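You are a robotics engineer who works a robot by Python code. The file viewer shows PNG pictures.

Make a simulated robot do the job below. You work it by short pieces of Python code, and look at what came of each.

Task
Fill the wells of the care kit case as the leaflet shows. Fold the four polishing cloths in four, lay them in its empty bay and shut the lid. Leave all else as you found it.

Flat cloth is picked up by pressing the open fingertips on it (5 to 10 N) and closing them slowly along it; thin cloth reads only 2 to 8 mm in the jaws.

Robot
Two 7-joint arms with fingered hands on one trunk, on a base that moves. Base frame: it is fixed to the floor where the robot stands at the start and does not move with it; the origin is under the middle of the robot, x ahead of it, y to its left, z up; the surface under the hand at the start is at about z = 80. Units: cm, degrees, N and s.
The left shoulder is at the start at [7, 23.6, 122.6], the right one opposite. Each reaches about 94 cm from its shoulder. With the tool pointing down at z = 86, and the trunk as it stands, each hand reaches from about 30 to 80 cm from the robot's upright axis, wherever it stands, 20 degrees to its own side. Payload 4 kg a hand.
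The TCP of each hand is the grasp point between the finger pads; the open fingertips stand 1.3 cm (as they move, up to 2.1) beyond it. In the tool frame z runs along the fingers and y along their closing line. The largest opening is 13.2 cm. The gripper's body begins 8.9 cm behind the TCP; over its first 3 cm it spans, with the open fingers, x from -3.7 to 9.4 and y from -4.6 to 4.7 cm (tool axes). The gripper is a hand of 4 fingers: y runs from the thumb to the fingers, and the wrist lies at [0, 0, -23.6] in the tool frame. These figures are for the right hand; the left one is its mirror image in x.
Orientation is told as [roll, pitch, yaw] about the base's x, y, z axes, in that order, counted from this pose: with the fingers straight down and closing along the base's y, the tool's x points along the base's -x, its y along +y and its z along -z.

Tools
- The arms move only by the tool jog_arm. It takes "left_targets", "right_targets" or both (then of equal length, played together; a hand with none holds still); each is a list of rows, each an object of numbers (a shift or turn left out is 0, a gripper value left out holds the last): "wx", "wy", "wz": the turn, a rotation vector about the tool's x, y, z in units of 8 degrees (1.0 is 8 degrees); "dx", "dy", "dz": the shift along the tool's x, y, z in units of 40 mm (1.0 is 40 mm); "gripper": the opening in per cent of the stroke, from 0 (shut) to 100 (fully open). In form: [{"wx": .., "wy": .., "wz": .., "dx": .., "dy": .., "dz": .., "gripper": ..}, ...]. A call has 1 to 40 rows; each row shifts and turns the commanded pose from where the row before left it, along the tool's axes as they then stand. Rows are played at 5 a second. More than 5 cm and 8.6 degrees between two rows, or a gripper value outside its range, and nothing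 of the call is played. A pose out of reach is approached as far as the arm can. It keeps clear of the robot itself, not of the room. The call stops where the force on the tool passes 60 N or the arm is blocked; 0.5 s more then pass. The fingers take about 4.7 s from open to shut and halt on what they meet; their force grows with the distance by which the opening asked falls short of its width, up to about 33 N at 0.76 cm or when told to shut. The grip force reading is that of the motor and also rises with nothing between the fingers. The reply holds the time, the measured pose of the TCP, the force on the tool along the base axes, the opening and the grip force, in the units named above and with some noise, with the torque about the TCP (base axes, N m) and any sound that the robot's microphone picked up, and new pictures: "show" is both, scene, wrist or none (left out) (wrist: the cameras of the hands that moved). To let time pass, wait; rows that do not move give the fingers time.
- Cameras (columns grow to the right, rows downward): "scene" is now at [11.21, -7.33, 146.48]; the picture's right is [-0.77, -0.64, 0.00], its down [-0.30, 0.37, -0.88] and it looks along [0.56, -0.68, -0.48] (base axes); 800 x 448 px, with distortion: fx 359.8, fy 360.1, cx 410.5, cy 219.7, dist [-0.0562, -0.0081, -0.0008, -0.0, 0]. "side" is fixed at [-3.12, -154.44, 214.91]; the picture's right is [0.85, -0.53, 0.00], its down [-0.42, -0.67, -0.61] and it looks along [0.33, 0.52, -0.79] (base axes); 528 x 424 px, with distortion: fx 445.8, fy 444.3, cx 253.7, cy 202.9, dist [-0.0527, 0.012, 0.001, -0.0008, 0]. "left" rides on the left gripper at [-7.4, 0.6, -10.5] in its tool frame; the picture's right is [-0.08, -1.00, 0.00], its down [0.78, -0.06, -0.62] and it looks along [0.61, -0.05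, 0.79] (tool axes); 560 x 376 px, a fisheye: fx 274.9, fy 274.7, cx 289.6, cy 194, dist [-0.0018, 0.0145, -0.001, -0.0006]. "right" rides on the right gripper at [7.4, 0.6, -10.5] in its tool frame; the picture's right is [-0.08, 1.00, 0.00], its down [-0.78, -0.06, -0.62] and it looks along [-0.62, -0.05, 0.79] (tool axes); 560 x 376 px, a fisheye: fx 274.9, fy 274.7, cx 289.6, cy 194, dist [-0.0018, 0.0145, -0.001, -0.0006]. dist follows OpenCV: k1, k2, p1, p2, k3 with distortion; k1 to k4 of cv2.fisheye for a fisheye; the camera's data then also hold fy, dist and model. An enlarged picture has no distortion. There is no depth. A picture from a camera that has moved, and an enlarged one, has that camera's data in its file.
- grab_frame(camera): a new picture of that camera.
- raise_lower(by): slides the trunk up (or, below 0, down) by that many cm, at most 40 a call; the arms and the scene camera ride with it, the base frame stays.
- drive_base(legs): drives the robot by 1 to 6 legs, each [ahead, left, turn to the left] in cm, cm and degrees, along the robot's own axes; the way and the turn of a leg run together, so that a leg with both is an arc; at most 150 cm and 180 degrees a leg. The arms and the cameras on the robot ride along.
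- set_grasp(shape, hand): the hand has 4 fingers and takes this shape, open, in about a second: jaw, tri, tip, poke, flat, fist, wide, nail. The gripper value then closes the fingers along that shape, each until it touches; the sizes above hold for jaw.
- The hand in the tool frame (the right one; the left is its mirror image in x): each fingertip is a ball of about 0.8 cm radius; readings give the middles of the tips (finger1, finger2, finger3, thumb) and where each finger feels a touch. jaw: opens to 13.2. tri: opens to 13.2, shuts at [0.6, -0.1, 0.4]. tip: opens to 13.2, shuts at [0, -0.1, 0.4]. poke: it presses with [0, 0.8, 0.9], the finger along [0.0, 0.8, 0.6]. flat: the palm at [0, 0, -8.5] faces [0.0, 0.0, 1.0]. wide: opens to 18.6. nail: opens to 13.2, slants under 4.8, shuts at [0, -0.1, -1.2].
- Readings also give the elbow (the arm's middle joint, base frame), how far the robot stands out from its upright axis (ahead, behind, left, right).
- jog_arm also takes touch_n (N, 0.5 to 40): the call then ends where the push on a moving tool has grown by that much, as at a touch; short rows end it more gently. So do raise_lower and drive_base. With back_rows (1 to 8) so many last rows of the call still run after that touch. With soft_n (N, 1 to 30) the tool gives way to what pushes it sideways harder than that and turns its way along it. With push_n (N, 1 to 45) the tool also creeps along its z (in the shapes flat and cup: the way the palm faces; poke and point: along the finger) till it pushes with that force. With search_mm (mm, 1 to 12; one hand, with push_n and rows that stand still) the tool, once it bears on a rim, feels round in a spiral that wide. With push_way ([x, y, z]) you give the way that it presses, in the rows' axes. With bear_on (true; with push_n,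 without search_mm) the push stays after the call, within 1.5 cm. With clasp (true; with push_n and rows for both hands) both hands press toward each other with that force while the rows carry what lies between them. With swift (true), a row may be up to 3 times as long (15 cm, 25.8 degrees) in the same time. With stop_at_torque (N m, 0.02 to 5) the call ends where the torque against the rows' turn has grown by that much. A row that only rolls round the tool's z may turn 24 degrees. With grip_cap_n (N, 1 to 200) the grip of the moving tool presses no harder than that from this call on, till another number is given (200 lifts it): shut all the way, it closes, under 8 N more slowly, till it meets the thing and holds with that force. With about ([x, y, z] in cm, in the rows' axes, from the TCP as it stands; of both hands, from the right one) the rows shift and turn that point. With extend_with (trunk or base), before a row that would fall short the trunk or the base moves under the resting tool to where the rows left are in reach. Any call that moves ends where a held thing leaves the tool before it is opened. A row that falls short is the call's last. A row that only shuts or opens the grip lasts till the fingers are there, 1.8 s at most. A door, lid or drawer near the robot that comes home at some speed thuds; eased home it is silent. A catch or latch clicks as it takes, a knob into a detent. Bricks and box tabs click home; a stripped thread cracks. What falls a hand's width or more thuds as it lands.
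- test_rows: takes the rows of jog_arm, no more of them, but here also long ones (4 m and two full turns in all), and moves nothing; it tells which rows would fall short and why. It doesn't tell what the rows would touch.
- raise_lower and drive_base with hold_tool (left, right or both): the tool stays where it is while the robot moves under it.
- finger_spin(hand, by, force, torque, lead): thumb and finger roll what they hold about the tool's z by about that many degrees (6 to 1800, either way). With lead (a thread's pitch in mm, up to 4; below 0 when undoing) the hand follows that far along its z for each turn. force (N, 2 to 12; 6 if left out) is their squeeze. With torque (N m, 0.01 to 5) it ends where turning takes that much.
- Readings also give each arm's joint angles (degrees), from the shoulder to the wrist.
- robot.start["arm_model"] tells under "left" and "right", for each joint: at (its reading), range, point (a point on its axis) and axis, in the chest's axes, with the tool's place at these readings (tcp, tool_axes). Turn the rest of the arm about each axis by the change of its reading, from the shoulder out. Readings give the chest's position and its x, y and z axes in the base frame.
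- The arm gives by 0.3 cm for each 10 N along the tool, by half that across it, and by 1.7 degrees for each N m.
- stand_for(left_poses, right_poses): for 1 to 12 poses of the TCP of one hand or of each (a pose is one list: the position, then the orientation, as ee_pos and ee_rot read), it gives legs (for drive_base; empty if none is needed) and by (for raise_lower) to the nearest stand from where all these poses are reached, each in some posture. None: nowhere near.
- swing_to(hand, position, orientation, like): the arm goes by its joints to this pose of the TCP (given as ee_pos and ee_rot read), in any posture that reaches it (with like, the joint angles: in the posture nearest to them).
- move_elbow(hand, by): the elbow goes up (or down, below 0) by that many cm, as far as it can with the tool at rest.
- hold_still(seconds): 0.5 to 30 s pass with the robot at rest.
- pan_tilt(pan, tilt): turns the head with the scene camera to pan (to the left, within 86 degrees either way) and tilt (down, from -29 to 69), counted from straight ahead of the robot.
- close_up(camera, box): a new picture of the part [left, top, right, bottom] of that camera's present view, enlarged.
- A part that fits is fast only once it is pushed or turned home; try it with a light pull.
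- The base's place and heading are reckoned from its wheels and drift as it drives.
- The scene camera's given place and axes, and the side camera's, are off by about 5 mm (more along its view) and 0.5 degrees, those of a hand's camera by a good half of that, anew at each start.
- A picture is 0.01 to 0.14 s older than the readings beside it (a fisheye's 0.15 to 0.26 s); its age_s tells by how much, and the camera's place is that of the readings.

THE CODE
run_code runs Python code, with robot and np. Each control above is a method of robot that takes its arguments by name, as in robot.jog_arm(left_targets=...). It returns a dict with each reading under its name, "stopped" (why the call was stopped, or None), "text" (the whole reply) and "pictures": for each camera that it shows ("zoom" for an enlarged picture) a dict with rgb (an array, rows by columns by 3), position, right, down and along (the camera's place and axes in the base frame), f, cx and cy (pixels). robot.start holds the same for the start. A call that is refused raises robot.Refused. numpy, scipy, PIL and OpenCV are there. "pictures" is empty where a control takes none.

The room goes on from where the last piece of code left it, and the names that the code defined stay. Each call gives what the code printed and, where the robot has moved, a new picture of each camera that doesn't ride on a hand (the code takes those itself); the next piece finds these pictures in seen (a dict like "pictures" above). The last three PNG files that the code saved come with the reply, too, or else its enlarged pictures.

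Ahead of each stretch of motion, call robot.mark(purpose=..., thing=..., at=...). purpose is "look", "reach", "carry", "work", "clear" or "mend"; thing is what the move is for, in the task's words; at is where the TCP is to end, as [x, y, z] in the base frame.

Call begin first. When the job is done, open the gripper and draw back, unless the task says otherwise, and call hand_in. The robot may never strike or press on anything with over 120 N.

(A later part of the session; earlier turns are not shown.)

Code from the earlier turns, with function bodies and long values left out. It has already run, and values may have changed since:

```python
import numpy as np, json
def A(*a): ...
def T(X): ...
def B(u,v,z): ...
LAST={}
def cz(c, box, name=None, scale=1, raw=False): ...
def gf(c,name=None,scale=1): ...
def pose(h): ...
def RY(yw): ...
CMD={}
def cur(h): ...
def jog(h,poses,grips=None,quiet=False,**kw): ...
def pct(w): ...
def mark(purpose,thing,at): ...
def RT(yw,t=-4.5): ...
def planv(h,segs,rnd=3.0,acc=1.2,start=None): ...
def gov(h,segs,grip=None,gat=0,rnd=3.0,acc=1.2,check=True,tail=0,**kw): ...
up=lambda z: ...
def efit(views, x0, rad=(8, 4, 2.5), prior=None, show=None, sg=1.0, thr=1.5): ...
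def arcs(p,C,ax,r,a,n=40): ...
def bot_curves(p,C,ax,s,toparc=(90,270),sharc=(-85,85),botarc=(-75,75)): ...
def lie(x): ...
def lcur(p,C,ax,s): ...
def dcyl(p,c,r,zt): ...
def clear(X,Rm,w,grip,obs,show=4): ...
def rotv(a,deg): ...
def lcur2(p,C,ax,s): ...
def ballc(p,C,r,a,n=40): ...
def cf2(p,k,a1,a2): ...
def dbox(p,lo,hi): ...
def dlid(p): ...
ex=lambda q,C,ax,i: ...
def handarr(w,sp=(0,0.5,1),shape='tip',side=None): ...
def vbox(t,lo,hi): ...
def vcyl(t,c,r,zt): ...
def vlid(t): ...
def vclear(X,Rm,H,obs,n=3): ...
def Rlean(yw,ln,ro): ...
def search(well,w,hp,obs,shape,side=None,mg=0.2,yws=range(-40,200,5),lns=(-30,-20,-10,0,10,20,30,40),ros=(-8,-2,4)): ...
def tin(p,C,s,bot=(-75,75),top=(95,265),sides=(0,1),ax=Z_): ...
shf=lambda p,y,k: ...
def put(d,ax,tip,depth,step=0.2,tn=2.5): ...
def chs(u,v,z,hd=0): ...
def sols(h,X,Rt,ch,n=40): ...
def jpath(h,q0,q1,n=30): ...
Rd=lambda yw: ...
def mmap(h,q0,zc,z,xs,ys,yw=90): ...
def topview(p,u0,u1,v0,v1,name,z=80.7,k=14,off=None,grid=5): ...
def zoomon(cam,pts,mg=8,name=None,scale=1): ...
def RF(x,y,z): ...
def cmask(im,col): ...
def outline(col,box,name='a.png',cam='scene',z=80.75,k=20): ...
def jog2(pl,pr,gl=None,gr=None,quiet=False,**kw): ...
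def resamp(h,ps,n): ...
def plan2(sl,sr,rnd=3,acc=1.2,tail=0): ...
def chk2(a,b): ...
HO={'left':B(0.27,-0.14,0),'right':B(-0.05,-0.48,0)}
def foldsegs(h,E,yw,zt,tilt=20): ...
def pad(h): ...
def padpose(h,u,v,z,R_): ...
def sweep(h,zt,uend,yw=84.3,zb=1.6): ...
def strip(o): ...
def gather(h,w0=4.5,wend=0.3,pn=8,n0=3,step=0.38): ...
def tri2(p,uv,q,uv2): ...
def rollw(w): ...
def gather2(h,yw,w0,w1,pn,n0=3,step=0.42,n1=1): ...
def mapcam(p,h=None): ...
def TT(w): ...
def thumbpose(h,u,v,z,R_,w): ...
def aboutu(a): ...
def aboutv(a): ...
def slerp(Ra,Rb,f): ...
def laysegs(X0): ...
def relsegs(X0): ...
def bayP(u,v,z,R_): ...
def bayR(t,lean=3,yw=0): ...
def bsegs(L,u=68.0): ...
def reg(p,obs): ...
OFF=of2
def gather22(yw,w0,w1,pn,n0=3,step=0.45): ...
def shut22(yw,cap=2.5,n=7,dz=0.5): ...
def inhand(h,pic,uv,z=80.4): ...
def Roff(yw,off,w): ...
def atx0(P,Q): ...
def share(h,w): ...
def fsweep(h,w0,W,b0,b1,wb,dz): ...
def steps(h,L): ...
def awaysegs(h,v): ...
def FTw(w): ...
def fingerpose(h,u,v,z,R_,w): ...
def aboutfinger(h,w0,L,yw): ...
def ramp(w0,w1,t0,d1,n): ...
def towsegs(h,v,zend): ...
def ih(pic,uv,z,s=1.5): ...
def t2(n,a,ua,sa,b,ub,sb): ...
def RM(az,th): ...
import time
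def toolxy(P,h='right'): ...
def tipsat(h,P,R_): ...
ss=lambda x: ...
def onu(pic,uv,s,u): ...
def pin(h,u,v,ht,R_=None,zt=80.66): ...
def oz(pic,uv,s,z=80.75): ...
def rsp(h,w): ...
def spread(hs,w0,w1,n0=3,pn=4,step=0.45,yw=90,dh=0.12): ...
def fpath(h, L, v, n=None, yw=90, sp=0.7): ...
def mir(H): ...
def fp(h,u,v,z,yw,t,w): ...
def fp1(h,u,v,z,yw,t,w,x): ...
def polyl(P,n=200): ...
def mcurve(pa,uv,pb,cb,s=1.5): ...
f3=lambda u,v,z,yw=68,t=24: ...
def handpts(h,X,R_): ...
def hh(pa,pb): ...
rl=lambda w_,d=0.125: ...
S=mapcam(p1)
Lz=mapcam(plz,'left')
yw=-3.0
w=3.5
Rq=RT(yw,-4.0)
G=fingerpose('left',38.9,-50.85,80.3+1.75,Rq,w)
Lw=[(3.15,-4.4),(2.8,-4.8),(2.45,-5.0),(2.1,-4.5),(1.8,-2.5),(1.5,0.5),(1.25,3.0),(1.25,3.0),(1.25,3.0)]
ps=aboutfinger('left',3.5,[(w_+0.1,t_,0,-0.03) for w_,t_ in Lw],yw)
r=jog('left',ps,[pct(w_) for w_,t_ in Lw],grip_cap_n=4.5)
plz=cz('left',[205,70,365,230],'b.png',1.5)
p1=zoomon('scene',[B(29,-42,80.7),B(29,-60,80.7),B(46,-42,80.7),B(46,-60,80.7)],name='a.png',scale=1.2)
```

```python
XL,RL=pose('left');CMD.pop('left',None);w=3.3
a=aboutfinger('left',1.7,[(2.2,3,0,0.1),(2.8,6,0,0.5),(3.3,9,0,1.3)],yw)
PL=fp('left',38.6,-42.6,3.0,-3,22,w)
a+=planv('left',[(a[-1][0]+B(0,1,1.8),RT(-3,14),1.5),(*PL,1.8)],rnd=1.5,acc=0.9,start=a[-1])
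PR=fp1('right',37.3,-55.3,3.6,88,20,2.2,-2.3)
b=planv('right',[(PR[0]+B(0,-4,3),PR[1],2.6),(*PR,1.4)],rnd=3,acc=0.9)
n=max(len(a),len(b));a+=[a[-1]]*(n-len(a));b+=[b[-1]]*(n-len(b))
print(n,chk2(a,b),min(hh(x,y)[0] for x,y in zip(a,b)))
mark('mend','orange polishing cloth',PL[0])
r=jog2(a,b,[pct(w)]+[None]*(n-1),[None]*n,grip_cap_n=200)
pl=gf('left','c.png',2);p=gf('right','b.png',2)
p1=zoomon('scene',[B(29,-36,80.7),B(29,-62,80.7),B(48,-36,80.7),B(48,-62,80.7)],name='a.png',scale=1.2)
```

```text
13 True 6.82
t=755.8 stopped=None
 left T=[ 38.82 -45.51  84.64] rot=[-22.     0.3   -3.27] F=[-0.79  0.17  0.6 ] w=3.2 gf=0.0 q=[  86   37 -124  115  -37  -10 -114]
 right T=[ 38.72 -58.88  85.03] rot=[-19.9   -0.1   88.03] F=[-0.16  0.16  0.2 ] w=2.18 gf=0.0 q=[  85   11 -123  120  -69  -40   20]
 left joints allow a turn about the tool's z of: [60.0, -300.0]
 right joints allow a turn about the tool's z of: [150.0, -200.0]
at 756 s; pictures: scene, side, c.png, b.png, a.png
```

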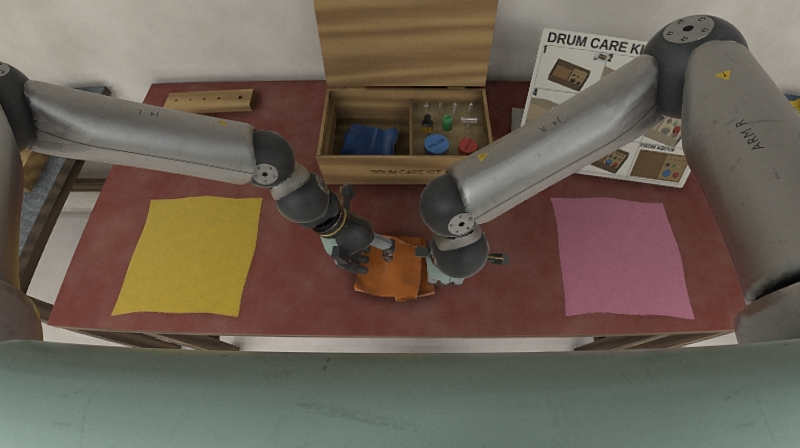

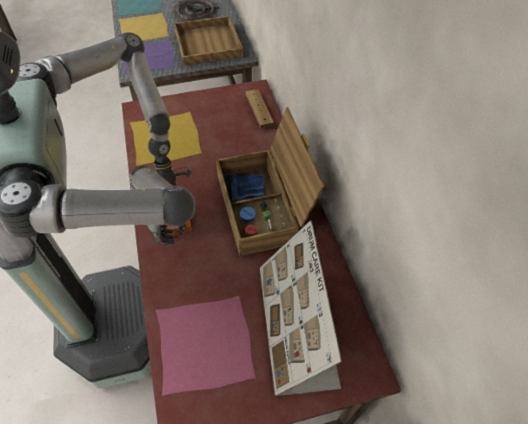

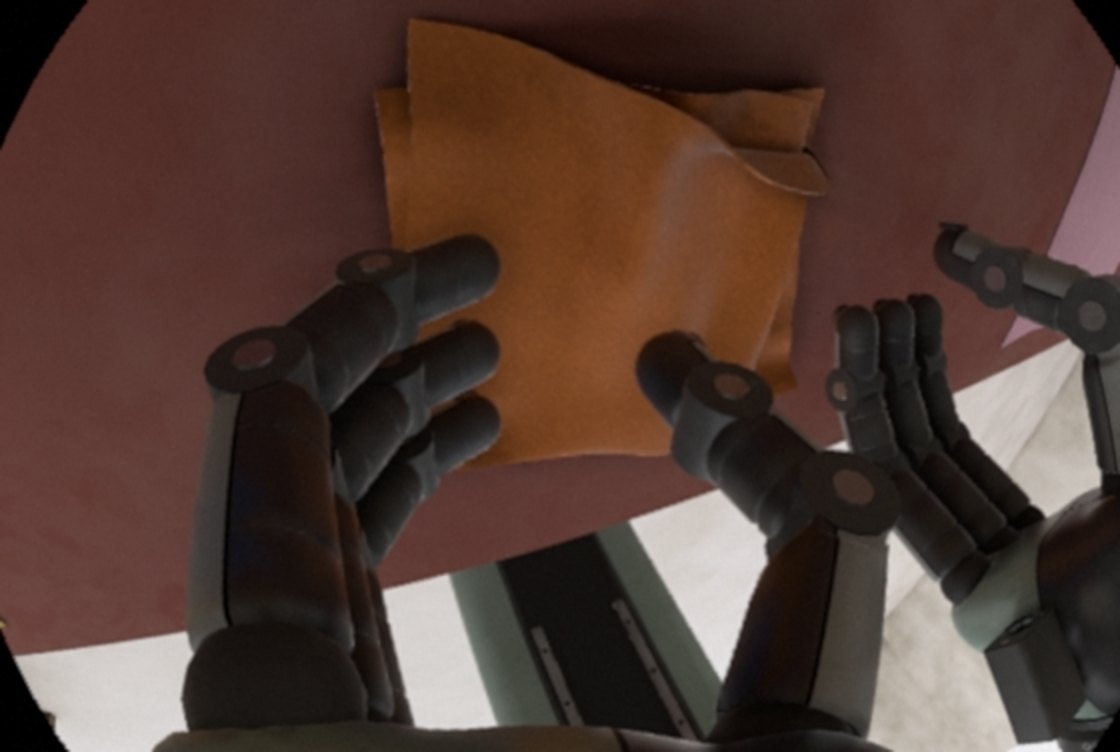

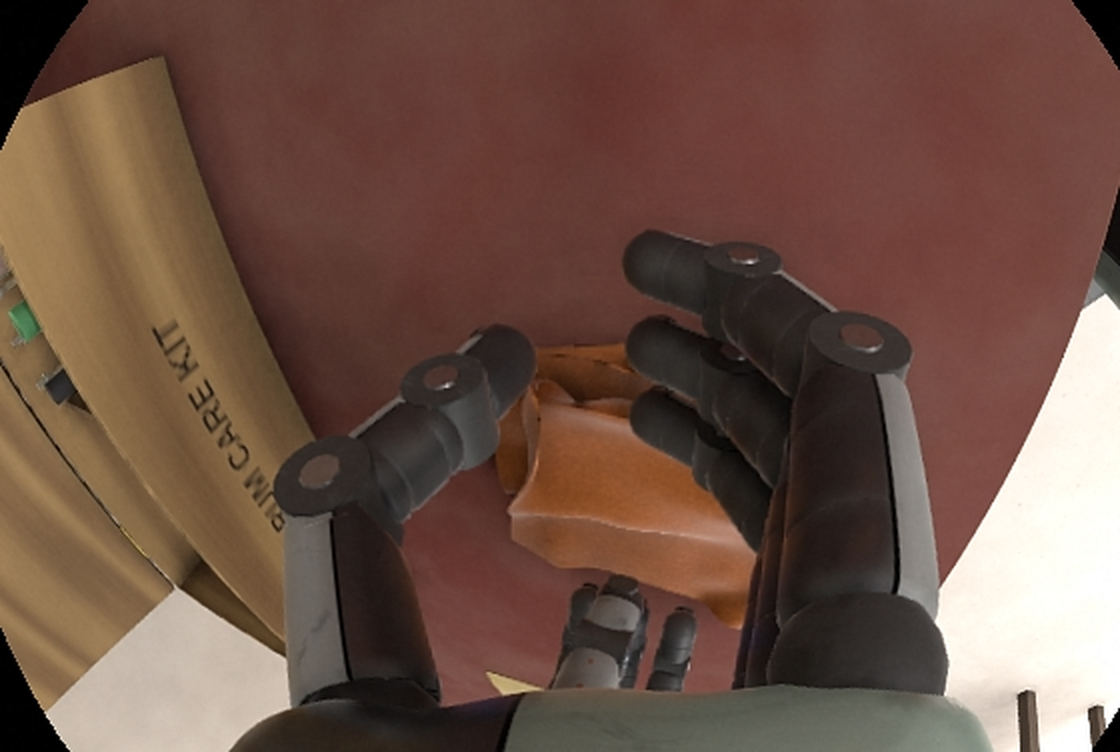

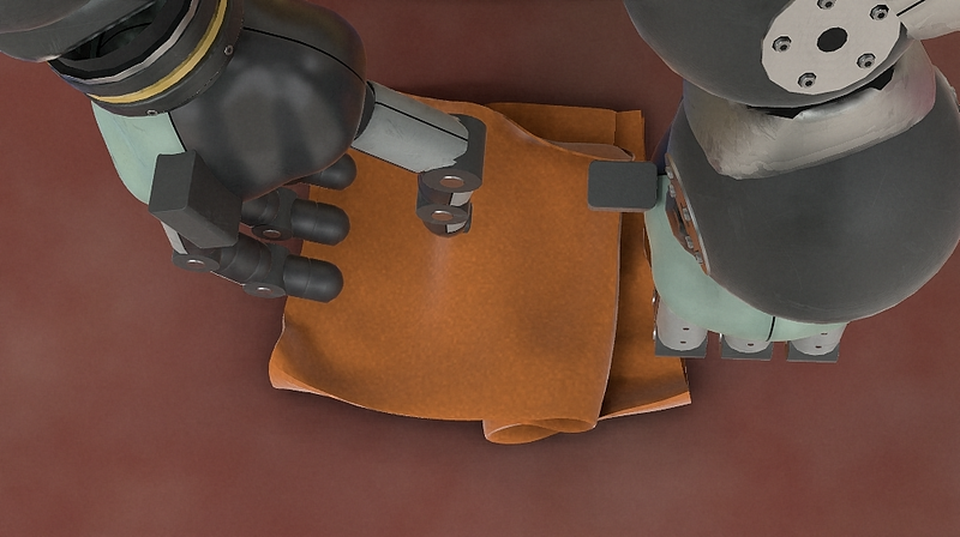

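```python
pz=cz('right',[245,150,345,230],'b.png',1.5)
S=mapcam(p1);Rr=mapcam(p,'right');L_=mapcam(pl,'left')
print('right cam',[oz(Rr,uv,2,80.9).tolist() for uv in((540,348),(620,345),(560,356),(620,362))],'apex',oz(Rr,(600,402),2,81.7))
print('scene',[oz(S,uv,1.2,80.9).tolist() for uv in((642,215),(652,275),(690,402))],'apex',[oz(S,uv,1.2,81.9).tolist() for uv in((618,220),(615,300),(608,370))])
print('left end (left cam)',[oz(L_,uv,2,80.9).tolist() for uv in((375,92),(392,240),(409,20),(412,200))])
for h in('left','right'):
    X,Rm=pose(h);print([T(X+Rm@A(*t)-OFF-HO[h]).round(2).tolist() for t in LAST[h+'_fingertips']])
```

```text
right cam [[42.29, -54.79, 80.9], [39.29, -55.23, 80.9], [41.56, -54.52, 80.9], [39.35, -54.53, 80.9]] apex [ 39.94 -53.32  81.7 ]
scene [[40.13, -54.46, 80.9], [37.59, -54.8, 80.9], [32.47, -56.13, 80.9]] apex [[39.52, -53.47, 81.9], [36.21, -53.3, 81.9], [33.43, -52.99, 81.9]]
left end (left cam) [[44.74, -41.18, 80.9], [40.83, -41.16, 80.9], [46.37, -42.09, 80.9], [41.84, -41.81, 80.9]]
[[40.96, -42.64, 83.27], [38.68, -42.42, 83.3], [36.38, -42.41, 83.28], [38.44, -47.11, 85.22]]
[[37.14, -59.76, 83.88], [37.12, -57.46, 83.92], [37.22, -55.21, 83.98], [40.84, -57.65, 85.47]]
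at 756 s; pictures: b.png
```

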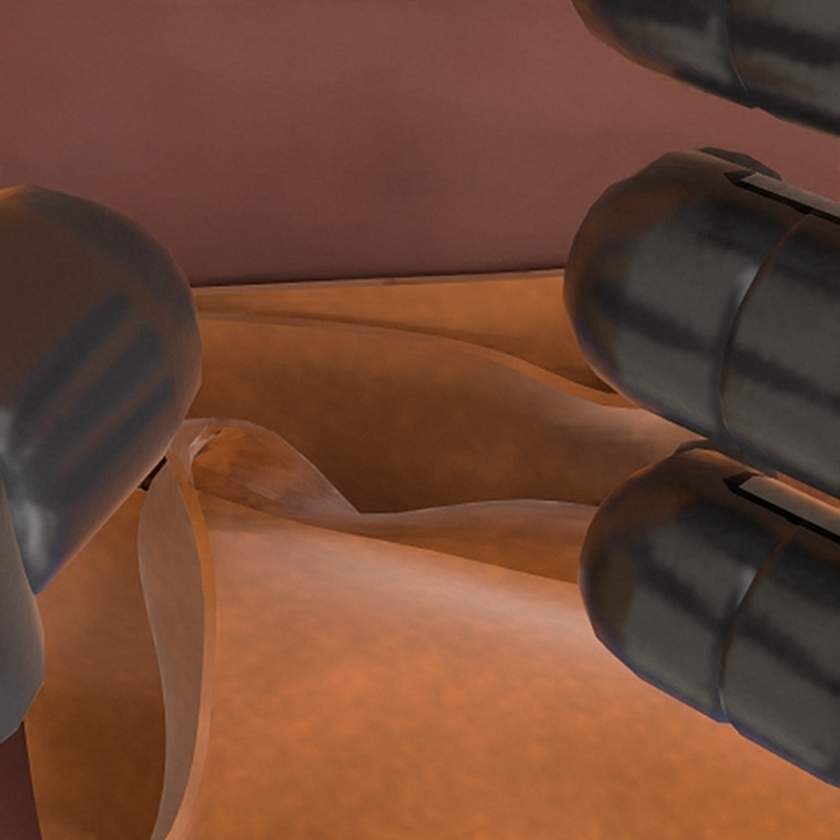

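```python
PL=fp('left',38.6,-43.1,1.08,-1,22,3.2);PR=fp1('right',35.8,-54.45,0.93,88,20,2.2,-2.3)
a,b=plan2([(PL[0]+up(0.6),PL[1],0.9),(*PL,0.35)],[(PR[0]+up(0.9),PR[1],1.0),(*PR,0.35)],rnd=0.4,acc=0.6,tail=1)
mark('mend','orange polishing cloth',PL[0]+B(0,12,0))
r=jog2(a,b)
ps=[cur('left')]*2+planv('left',[(PL[0]+B(0,11.8,0),PL[1],1.1)],acc=0.4)
r=jog('left',ps,push_n=2.5)
pl=gf('left','c.png',2);p=gf('right','b.png',2)
p1=zoomon('scene',[B(29,-26,80.7),B(29,-60,80.7),B(48,-26,80.7),B(48,-60,80.7)],name='a.png',scale=1.2)
```

```text
t=757.6 stopped=None
 left T=[ 38.83 -45.98  82.68] rot=[-22.1    0.5   -1.27] F=[-0.38  0.2   0.8 ] w=3.2 gf=0.0 q=[  83   36 -124  113  -35  -11 -114]
 right T=[ 37.25 -58.02  82.34] rot=[-19.9   -0.1   88.03] F=[0.03 0.22 0.3 ] w=2.18 gf=0.0 q=[  81    9 -125  117  -68  -43   21]
 left joints allow a turn about the tool's z of: [60.0, -300.0]
 right joints allow a turn about the tool's z of: [160.0, -200.0]
t=761.1 stopped=None
 left T=[ 39.12 -34.91  82.57] rot=[-22.1   -0.3   -1.47] F=[-0.57 -4.48 18.4 ] w=3.3 gf=0.1 q=[  85   52 -128  114  -34   -5 -129]
 left joints allow a turn about the tool's z of: [40.0, -310.0]
at 761 s; pictures: scene, side, c.png, b.png, a.png
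```

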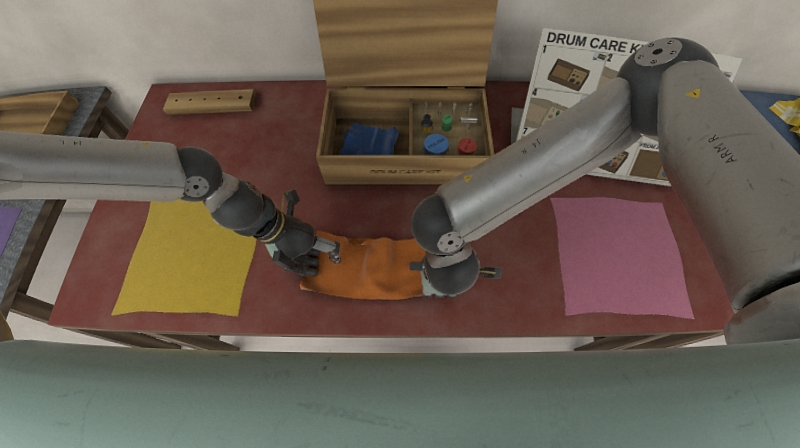

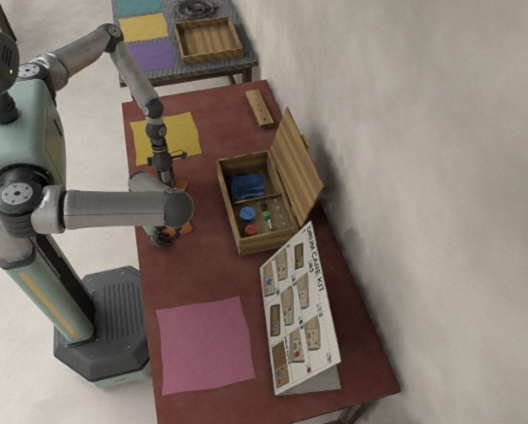

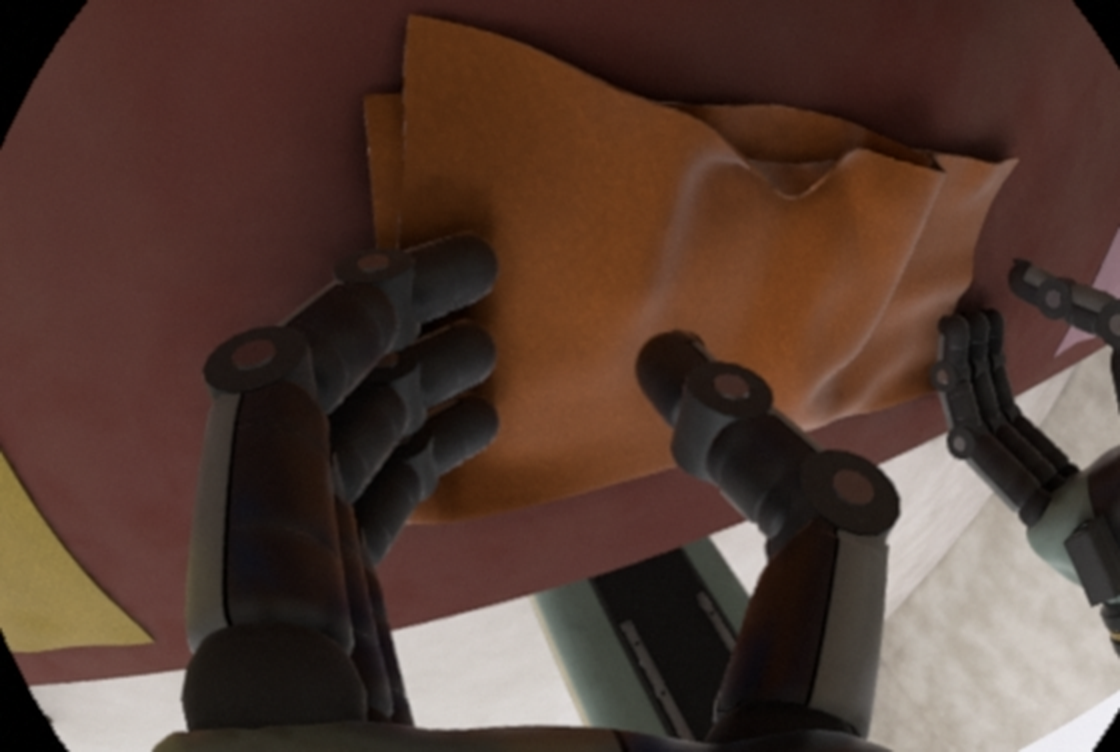

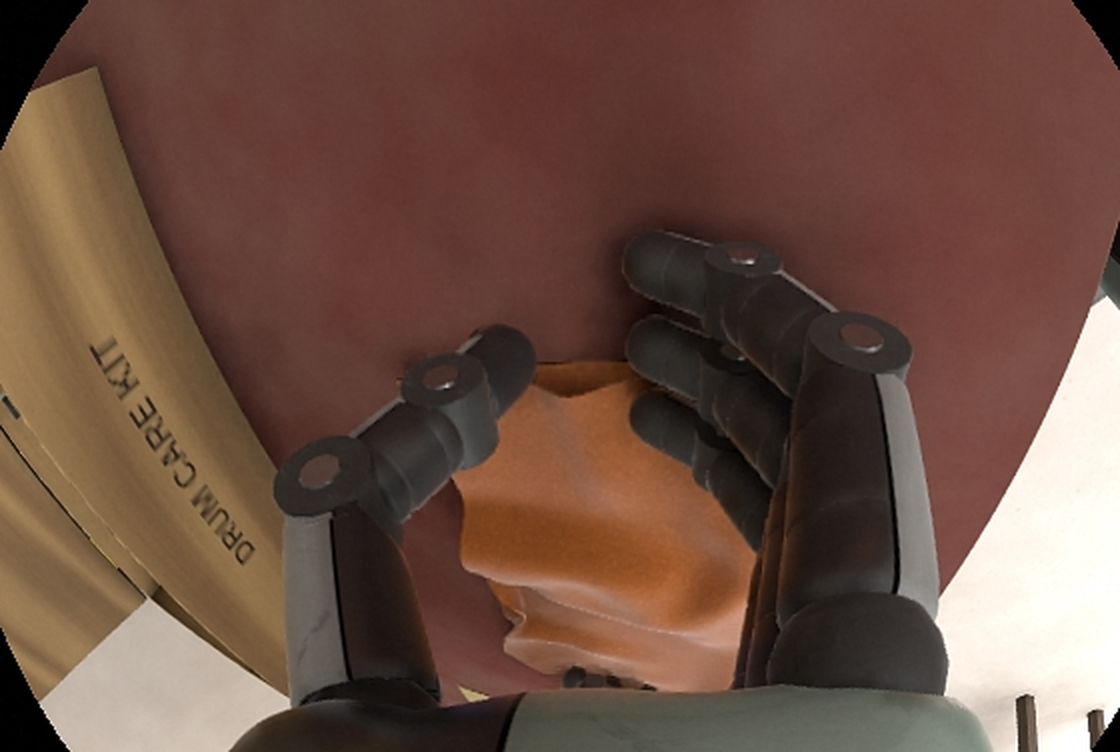

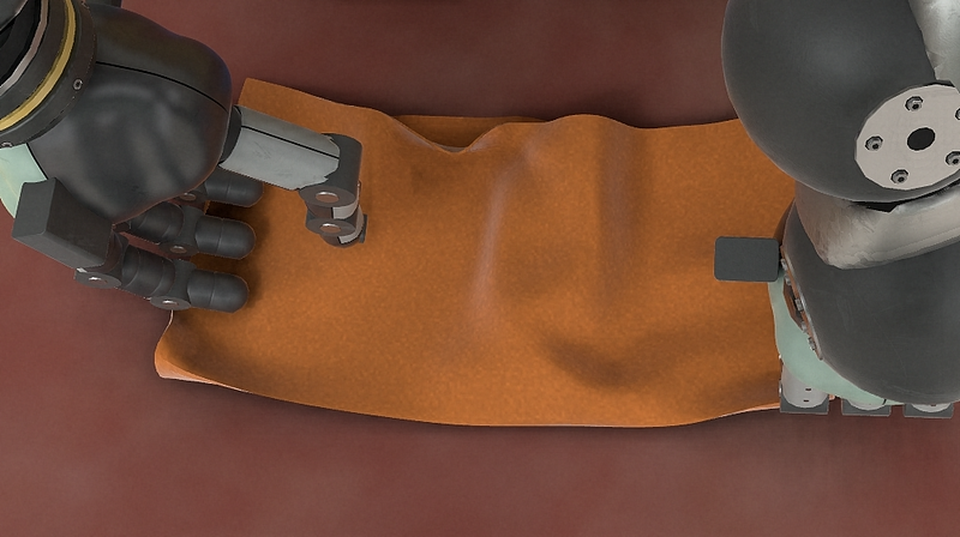

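```python
CMD.clear();XL,RL=pose('left');XR,RR=pose('right')
G=B(38.0,-43.1,86.2)+OFF+HO['left'];Rq=RT(-3,rollw(7))
a=planv('left',[(XL+up(2.5),RL,1.0),(G+up(0.5)+B(0,3,0),RT(-3,8),1.8),(G,Rq,1.6)],rnd=1.5,acc=0.8)
b=planv('right',[(XR+up(3),RR,1.2),(RF(40,-26,97),RY(90),3.0)],rnd=2.5,acc=0.9)
n=max(len(a),len(b));a+=[a[-1]]*(n-len(a));b+=[b[-1]]*(n-len(b))
print(n,chk2(a,b),min(hh(x,y)[0] for x,y in zip(a,b)))
gl=[None]*n;gl[4]=pct(7)
mark('reach','orange polishing cloth',G-up(4.2))
r=jog2(a,b,gl,[None]*n)
pl=gf('left','c.png',2)
p1=zoomon('scene',[B(29,-26,80.7),B(29,-60,80.7),B(48,-26,80.7),B(48,-60,80.7)],name='a.png',scale=1.2)
```

```text
14 True 16.02
t=764.6 stopped=None
 left T=[ 38.12 -43.8   85.47] rot=[ 0.9   0.3  -2.87] F=[-0.6   0.23  0.5 ] w=6.94 gf=0.0 q=[  87   21 -119  114  -64  -14  -92]
 right T=[ 39.77 -78.65  97.08] rot=[-0.2   0.   90.03] F=[-0.15  0.48  0.2 ] w=2.18 gf=0.1 q=[ 108   54 -122  128  -70   -3  -19]
 left joints allow a turn about the tool's z of: [90.0, -270.0]
 right joints allow a turn about the tool's z of: [190.0, -150.0]
at 765 s; pictures: scene, side, c.png, a.png
```

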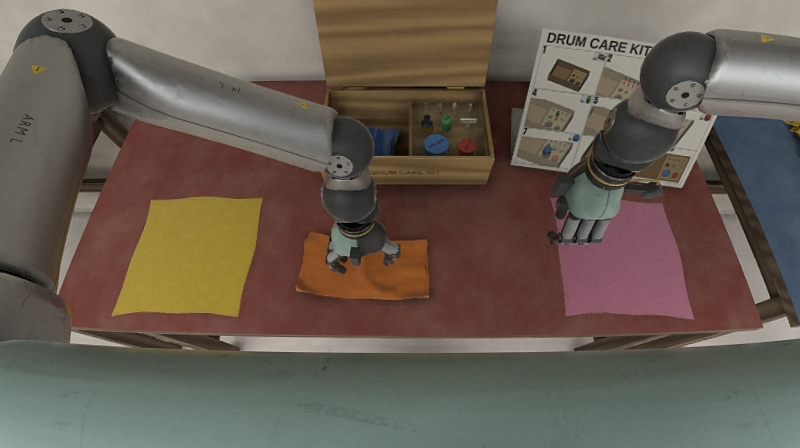

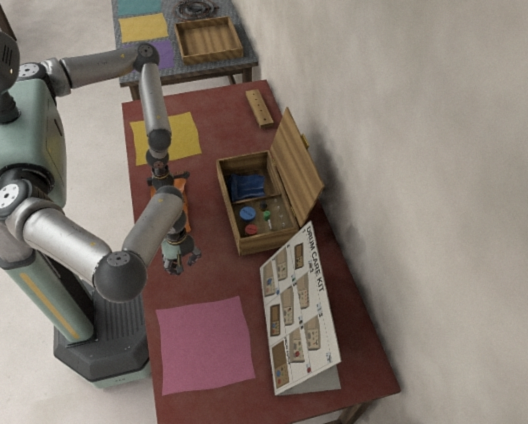

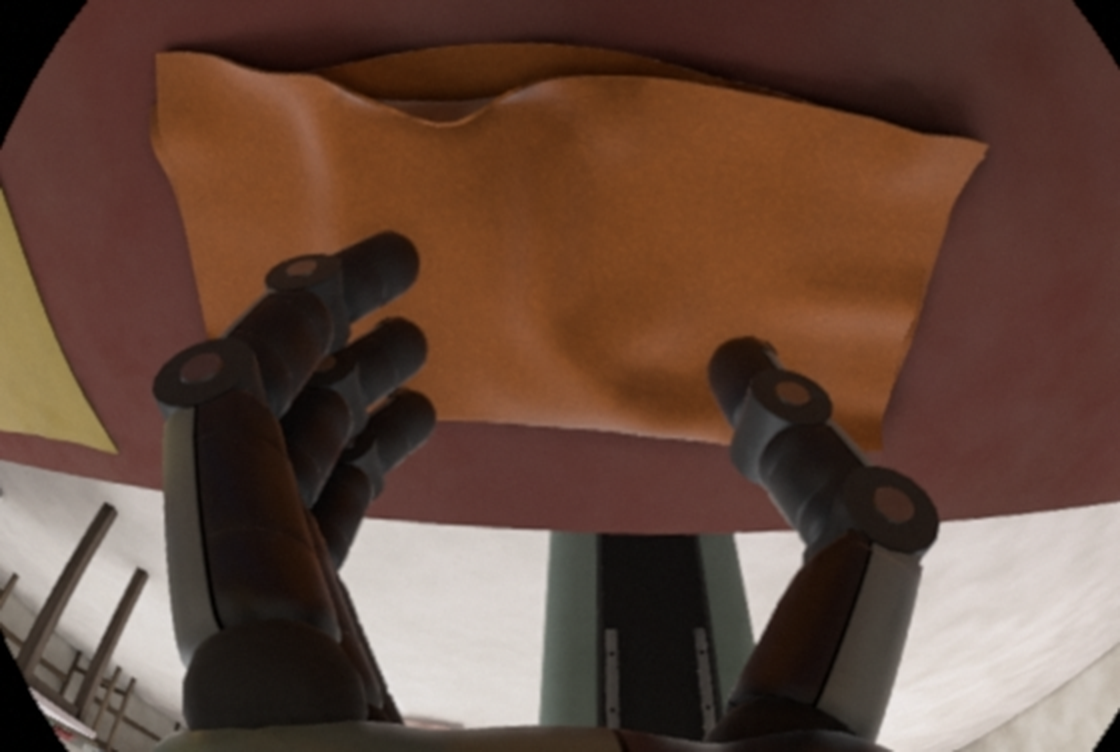

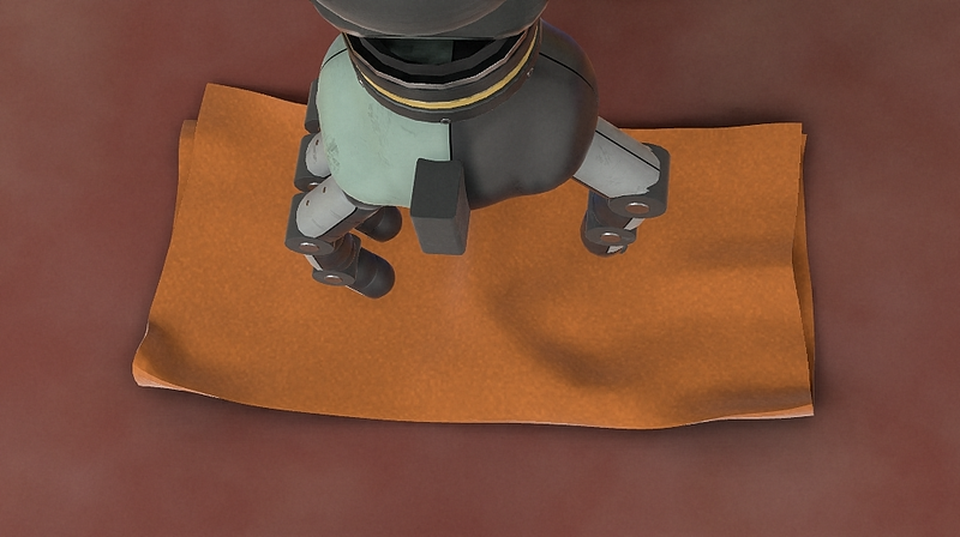

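```python
S=mapcam(p1);L_=mapcam(pl,'left')
print([oz(S,uv,1.2,80.9).tolist() for uv in((207,84),(181,122),(168,260),(134,378),(802,123),(800,260),(813,415),(470,422))])
lp=[oz(L_,uv,2,80.9) for uv in((157,53),(197,280),(988,146),(915,320),(520,43),(560,424))];print(np.array(lp).tolist())
```

```text
[[46.29, -29.35, 80.9], [44.49, -28.47, 80.9], [38.25, -28.79, 80.9], [33.28, -28.13, 80.9], [44.38, -54.98, 80.9], [38.19, -54.75, 80.9], [31.73, -55.12, 80.9], [31.48, -41.62, 80.9]]
[[46.25, -29.68, 80.9], [37.97, -29.03, 80.9], [43.94, -55.92, 80.9], [37.17, -55.23, 80.9], [44.93, -41.3, 80.9], [31.75, -42.52, 80.9]]
at 765 s; pictures: none, as the robot has not moved
```

```python
yw=-2.5;G=B(38.3,-42.15,81.95)+OFF+HO['left'];CMD.pop('left',None)
mark('work','orange polishing cloth',G)
r=gov('left',[(G,RT(yw,rollw(8)),0.9)],grip=pct(8),acc=0.6,grip_cap_n=200)
r=gather2('left',yw,8,1.5,6.5,n0=3,n1=0)
pl=gf('left','c.png',2)
p1=zoomon('scene',[B(29,-30,80.7),B(29,-55,80.7),B(48,-30,80.7),B(48,-55,80.7)],name='a.png',scale=1.2)
```

```text
t=766.0 stopped=None
 left T=[ 38.55 -43.09  81.97] rot=[ 1.    0.4  -2.37] F=[-0.85  0.04  0.7 ] w=7.87 gf=0.1 q=[  84   21 -121  109  -61  -16  -96]
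 left joints allow a turn about the tool's z of: [80.0, -270.0]
t=771.3 stopped=None
 left T=[ 38.54 -43.13  81.47] rot=[ 2.6   0.1  -2.47] F=[-1.12  1.22  7.7 ] w=1.38 gf=5.6 q=[  83   19 -122  108  -62  -16  -95]
 left joints allow a turn about the tool's z of: [90.0, -270.0]
[[-2.26, 1.18, 0.35], [-0.01, 1.44, 0.27], [2.3, 1.23, 0.44], [0.06, -0.95, 0.17]]
at 771 s; pictures: scene, side, c.png, a.png
```

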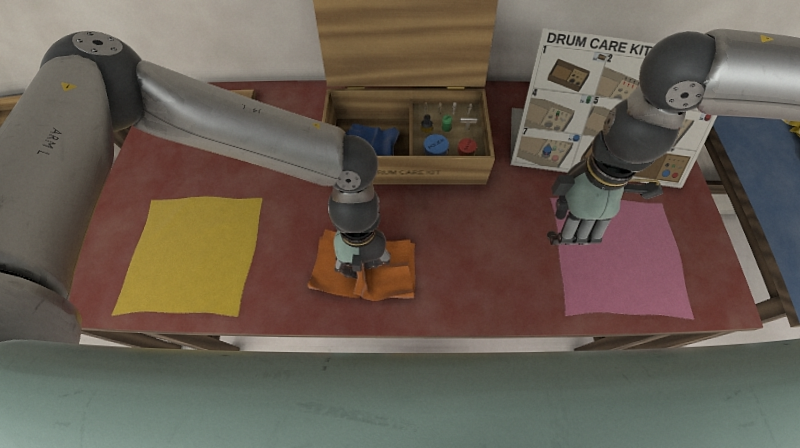

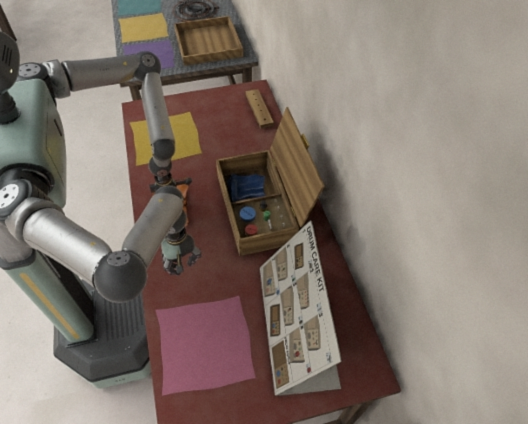

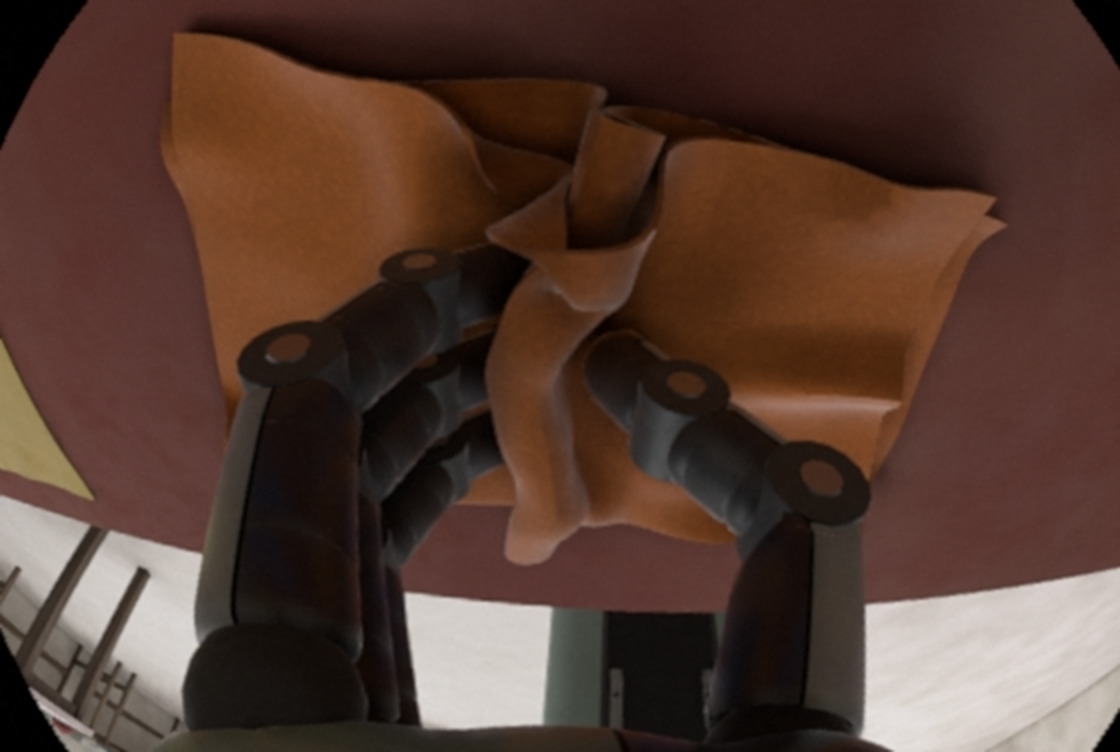

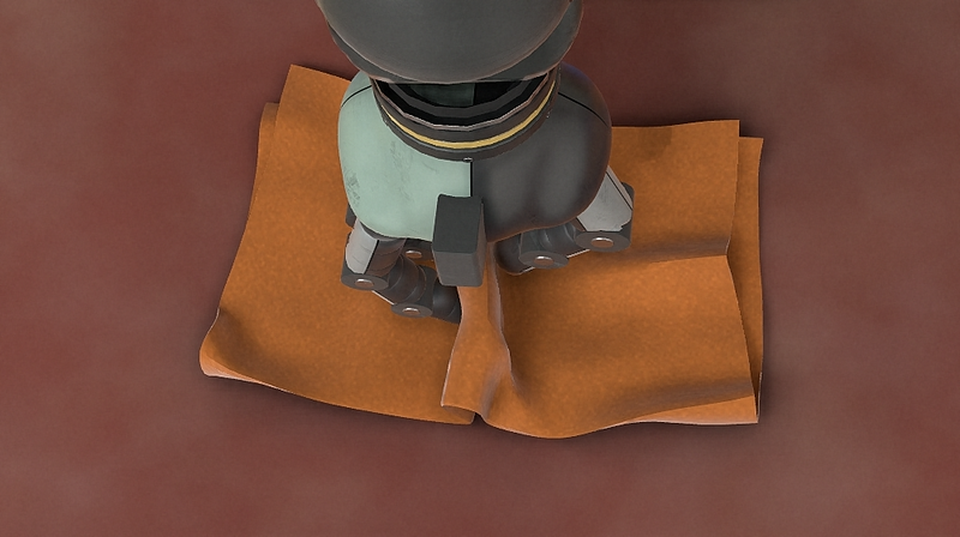

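```python
X,_=pose('left');CMD.pop('left',None);Rq=RT(yw,-1.0)
r=jog('left',[(X+up(0.5),Rq)]*8,[None,0]+[None]*6,grip_cap_n=5);print(r['left_fingertips'])
def gapof(h): tp=np.array(LAST[h+'_fingertips']);return round(np.linalg.norm(tp[1]-tp[3])-1.6,2)
print('gap',gapof('left'))
if gapof('left')>0.22 and not r['stopped']:
    mark('carry','orange polishing cloth',X+up(15))
    r=gov('left',[(X+up(15),Rq,1.3)],acc=0.35);print('gap',gapof('left'),r['left_fingertips'])
pl=gf('left','c.png',2)
p1=zoomon('scene',[B(28,-32,80.7),B(28,-52,80.7),B(48,-32,80.7),B(48,-52,80.7)],name='a.png',scale=1.2)
```

```text
t=773.6 stopped=None
 left T=[ 38.52 -43.12  81.84] rot=[ 1.    0.1  -2.47] F=[-1.2   0.46  3.2 ] w=0.0 gf=5.8 q=[  84   20 -121  109  -61  -16  -96]
 left joints allow a turn about the tool's z of: [80.0, -270.0]
[[-2.38, 0.37, 0.59], [0.11, 1.06, 0.7], [2.3, 0.42, 0.67], [0.01, -0.85, 0.45]]
gap 0.33
t=777.2 stopped=None
 left T=[ 38.57 -43.04  96.26] rot=[ 1.    0.2  -2.47] F=[-0.41  0.29  0.1 ] w=0.0 gf=5.1 q=[ 100   25 -112  124  -72   -2  -85]
 left joints allow a turn about the tool's z of: [90.0, -260.0]
gap 0.34 [[-2.29, 0.11, 0.43], [0.05, 1.15, 0.56], [2.33, 0.13, 0.44], [-0.05, -0.79, 0.48]]
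at 778 s; pictures: scene, side, c.png, a.png
```

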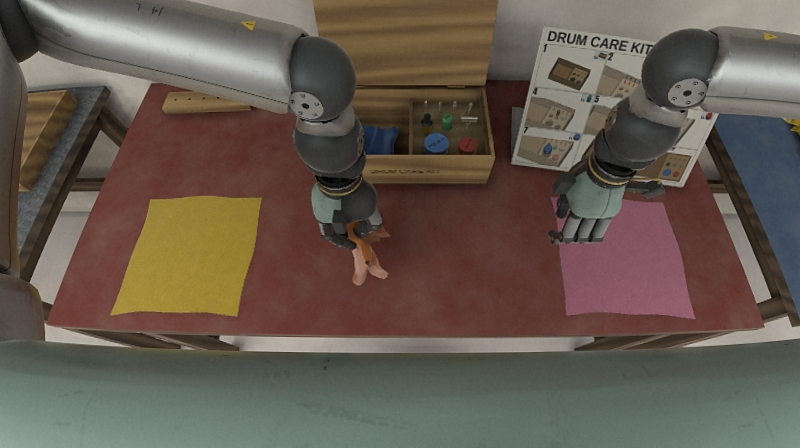

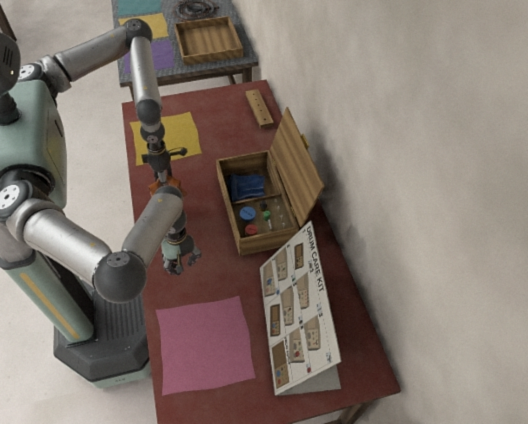

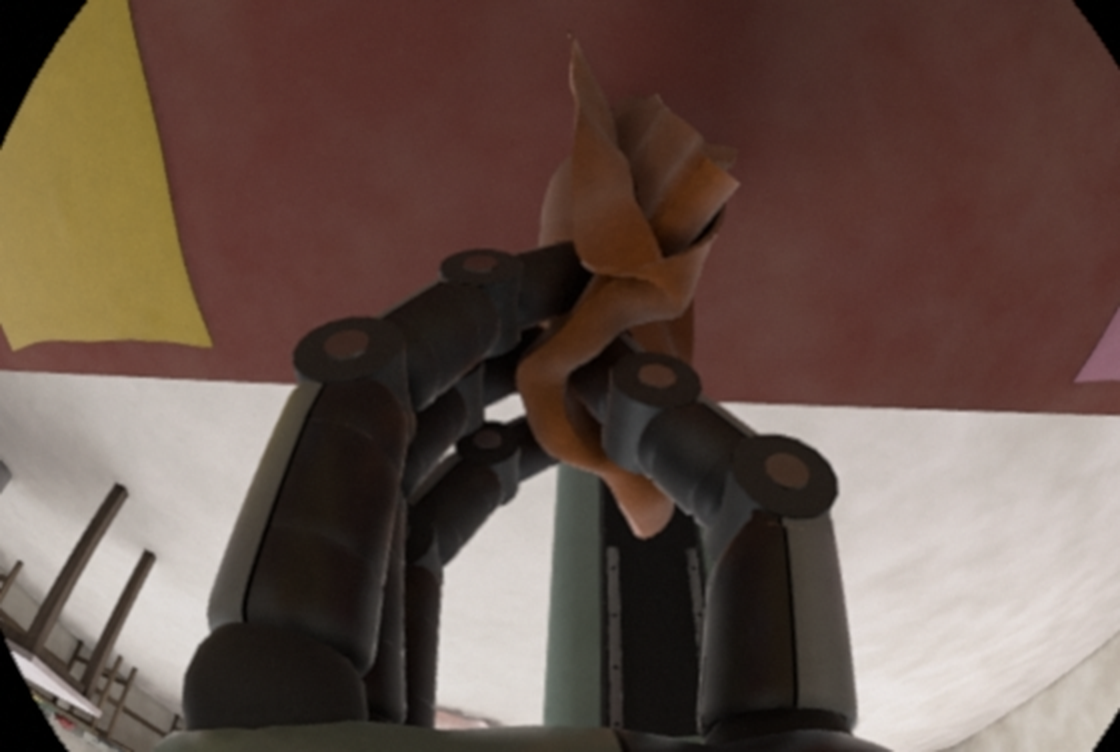

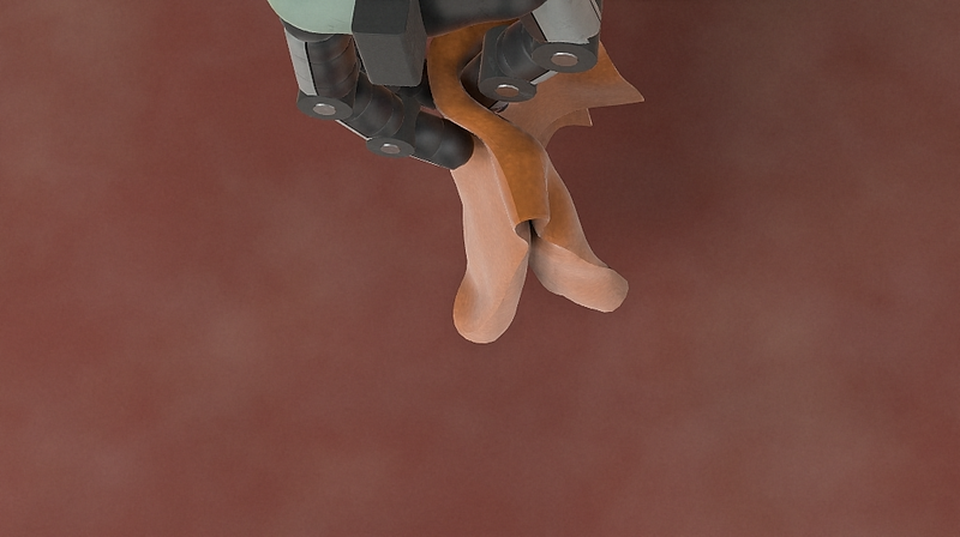

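```python
c0=cur('left')
r=jog('left',[c0]*4,grip_cap_n=3.6);print('gap',gapof('left'),r['left_fingertips'])
pl=gf('left','c.png',2)
p1=zoomon('scene',[B(28,-32,80.7),B(28,-52,80.7),B(48,-32,80.7),B(48,-52,80.7)],name='a.png',scale=1.2)
```

```text
t=779.8 stopped=None
 left T=[ 38.57 -43.04  96.25] rot=[ 1.    0.2  -2.47] F=[-0.51 -0.06  0.1 ] w=0.0 gf=4.1 q=[ 100   25 -112  124  -72   -2  -85]
 left joints allow a turn about the tool's z of: [90.0, -260.0]
gap 0.34 [[-2.29, 0.13, 0.39], [0.05, 1.15, 0.56], [2.33, 0.13, 0.44], [-0.05, -0.79, 0.48]]
at 780 s; pictures: scene, side, c.png, a.png
```

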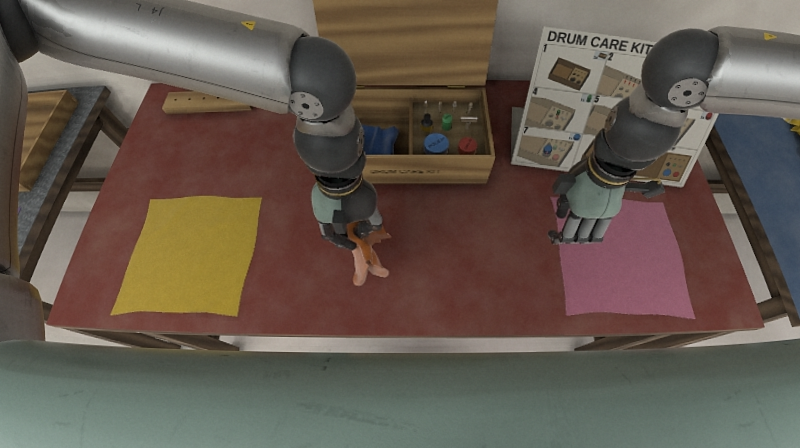

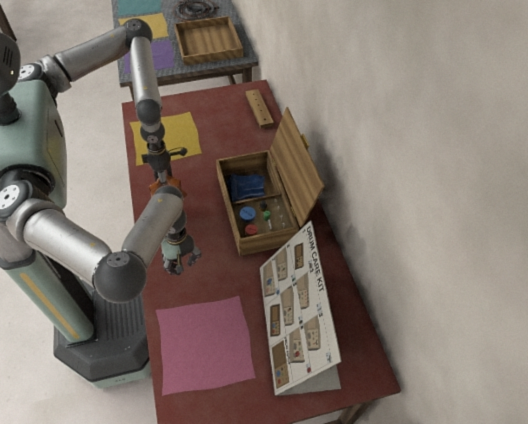

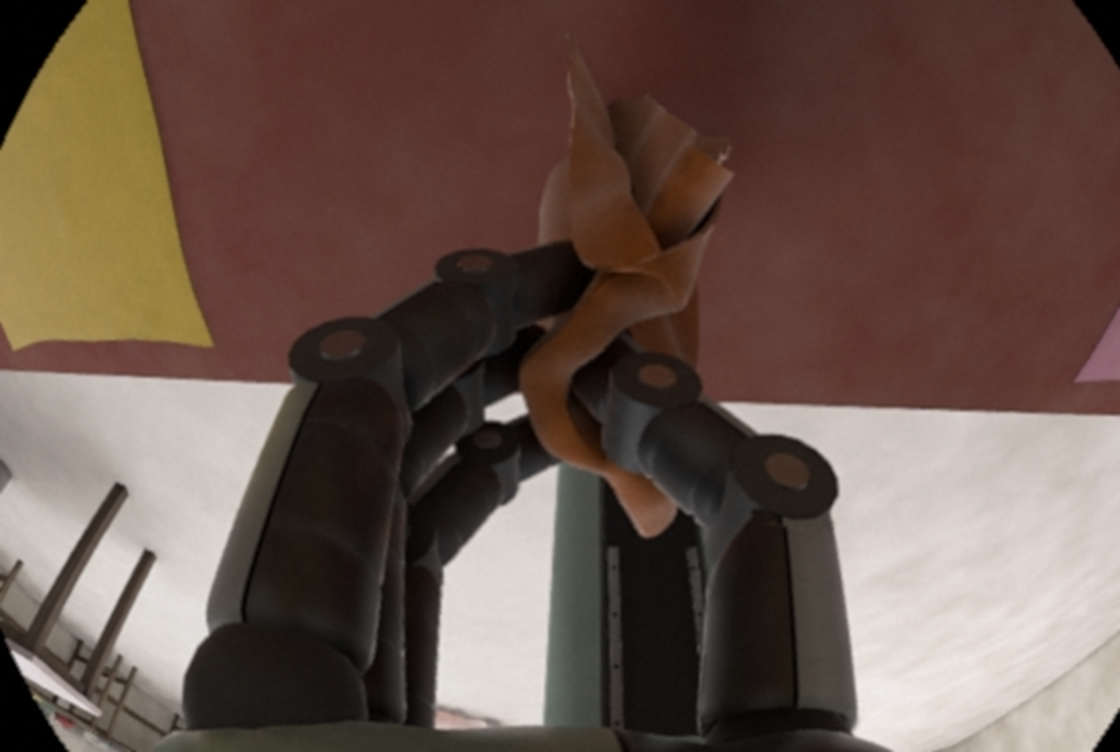

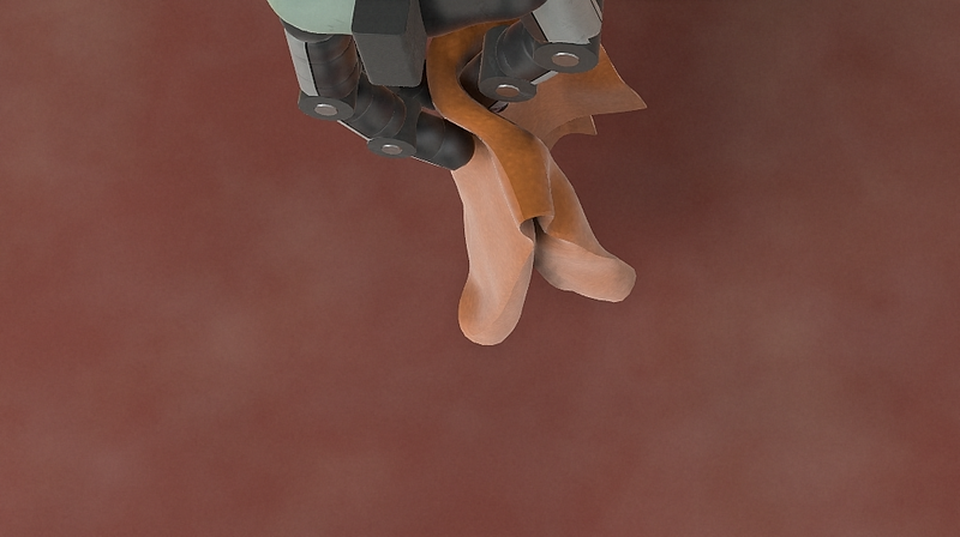

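```python
X,Rq=cur('left');Gc=B(53,-25.5,99.0)
mark('carry','orange polishing cloth',bayP(68,-44.5,85,bayR(0,3,8)))
r=gov('left',[(B(43,-33,98.8),Rq,2.2),(Gc,RT(0,0),2.2)],rnd=5,acc=0.4);print('gap',gapof('left'))
time.sleep(1.2)
pl=gf('left','c.png',2)
p1=zoomon('scene',[B(44,-18,84),B(44,-33,84),B(62,-18,84),B(62,-33,84),B(53,-25,104)],name='a.png',scale=1.2)
p2=zoomon('side',[B(43,-22,84),B(43,-29,84),B(63,-22,84),B(63,-29,84),B(53,-25,104)],name='b.png',scale=1.5)
```

```text
t=784.2 stopped=None
 left T=[ 53.01 -25.4   98.69] rot=[0.1  0.   0.03] F=[-0.5   0.26  0.7 ] w=0.0 gf=3.8 q=[ 107   43 -121  100  -69    9 -124]
 left joints allow a turn about the tool's z of: [50.0, -300.0]
gap 0.34
at 785 s; pictures: scene, side, c.png, a.png, b.png
```

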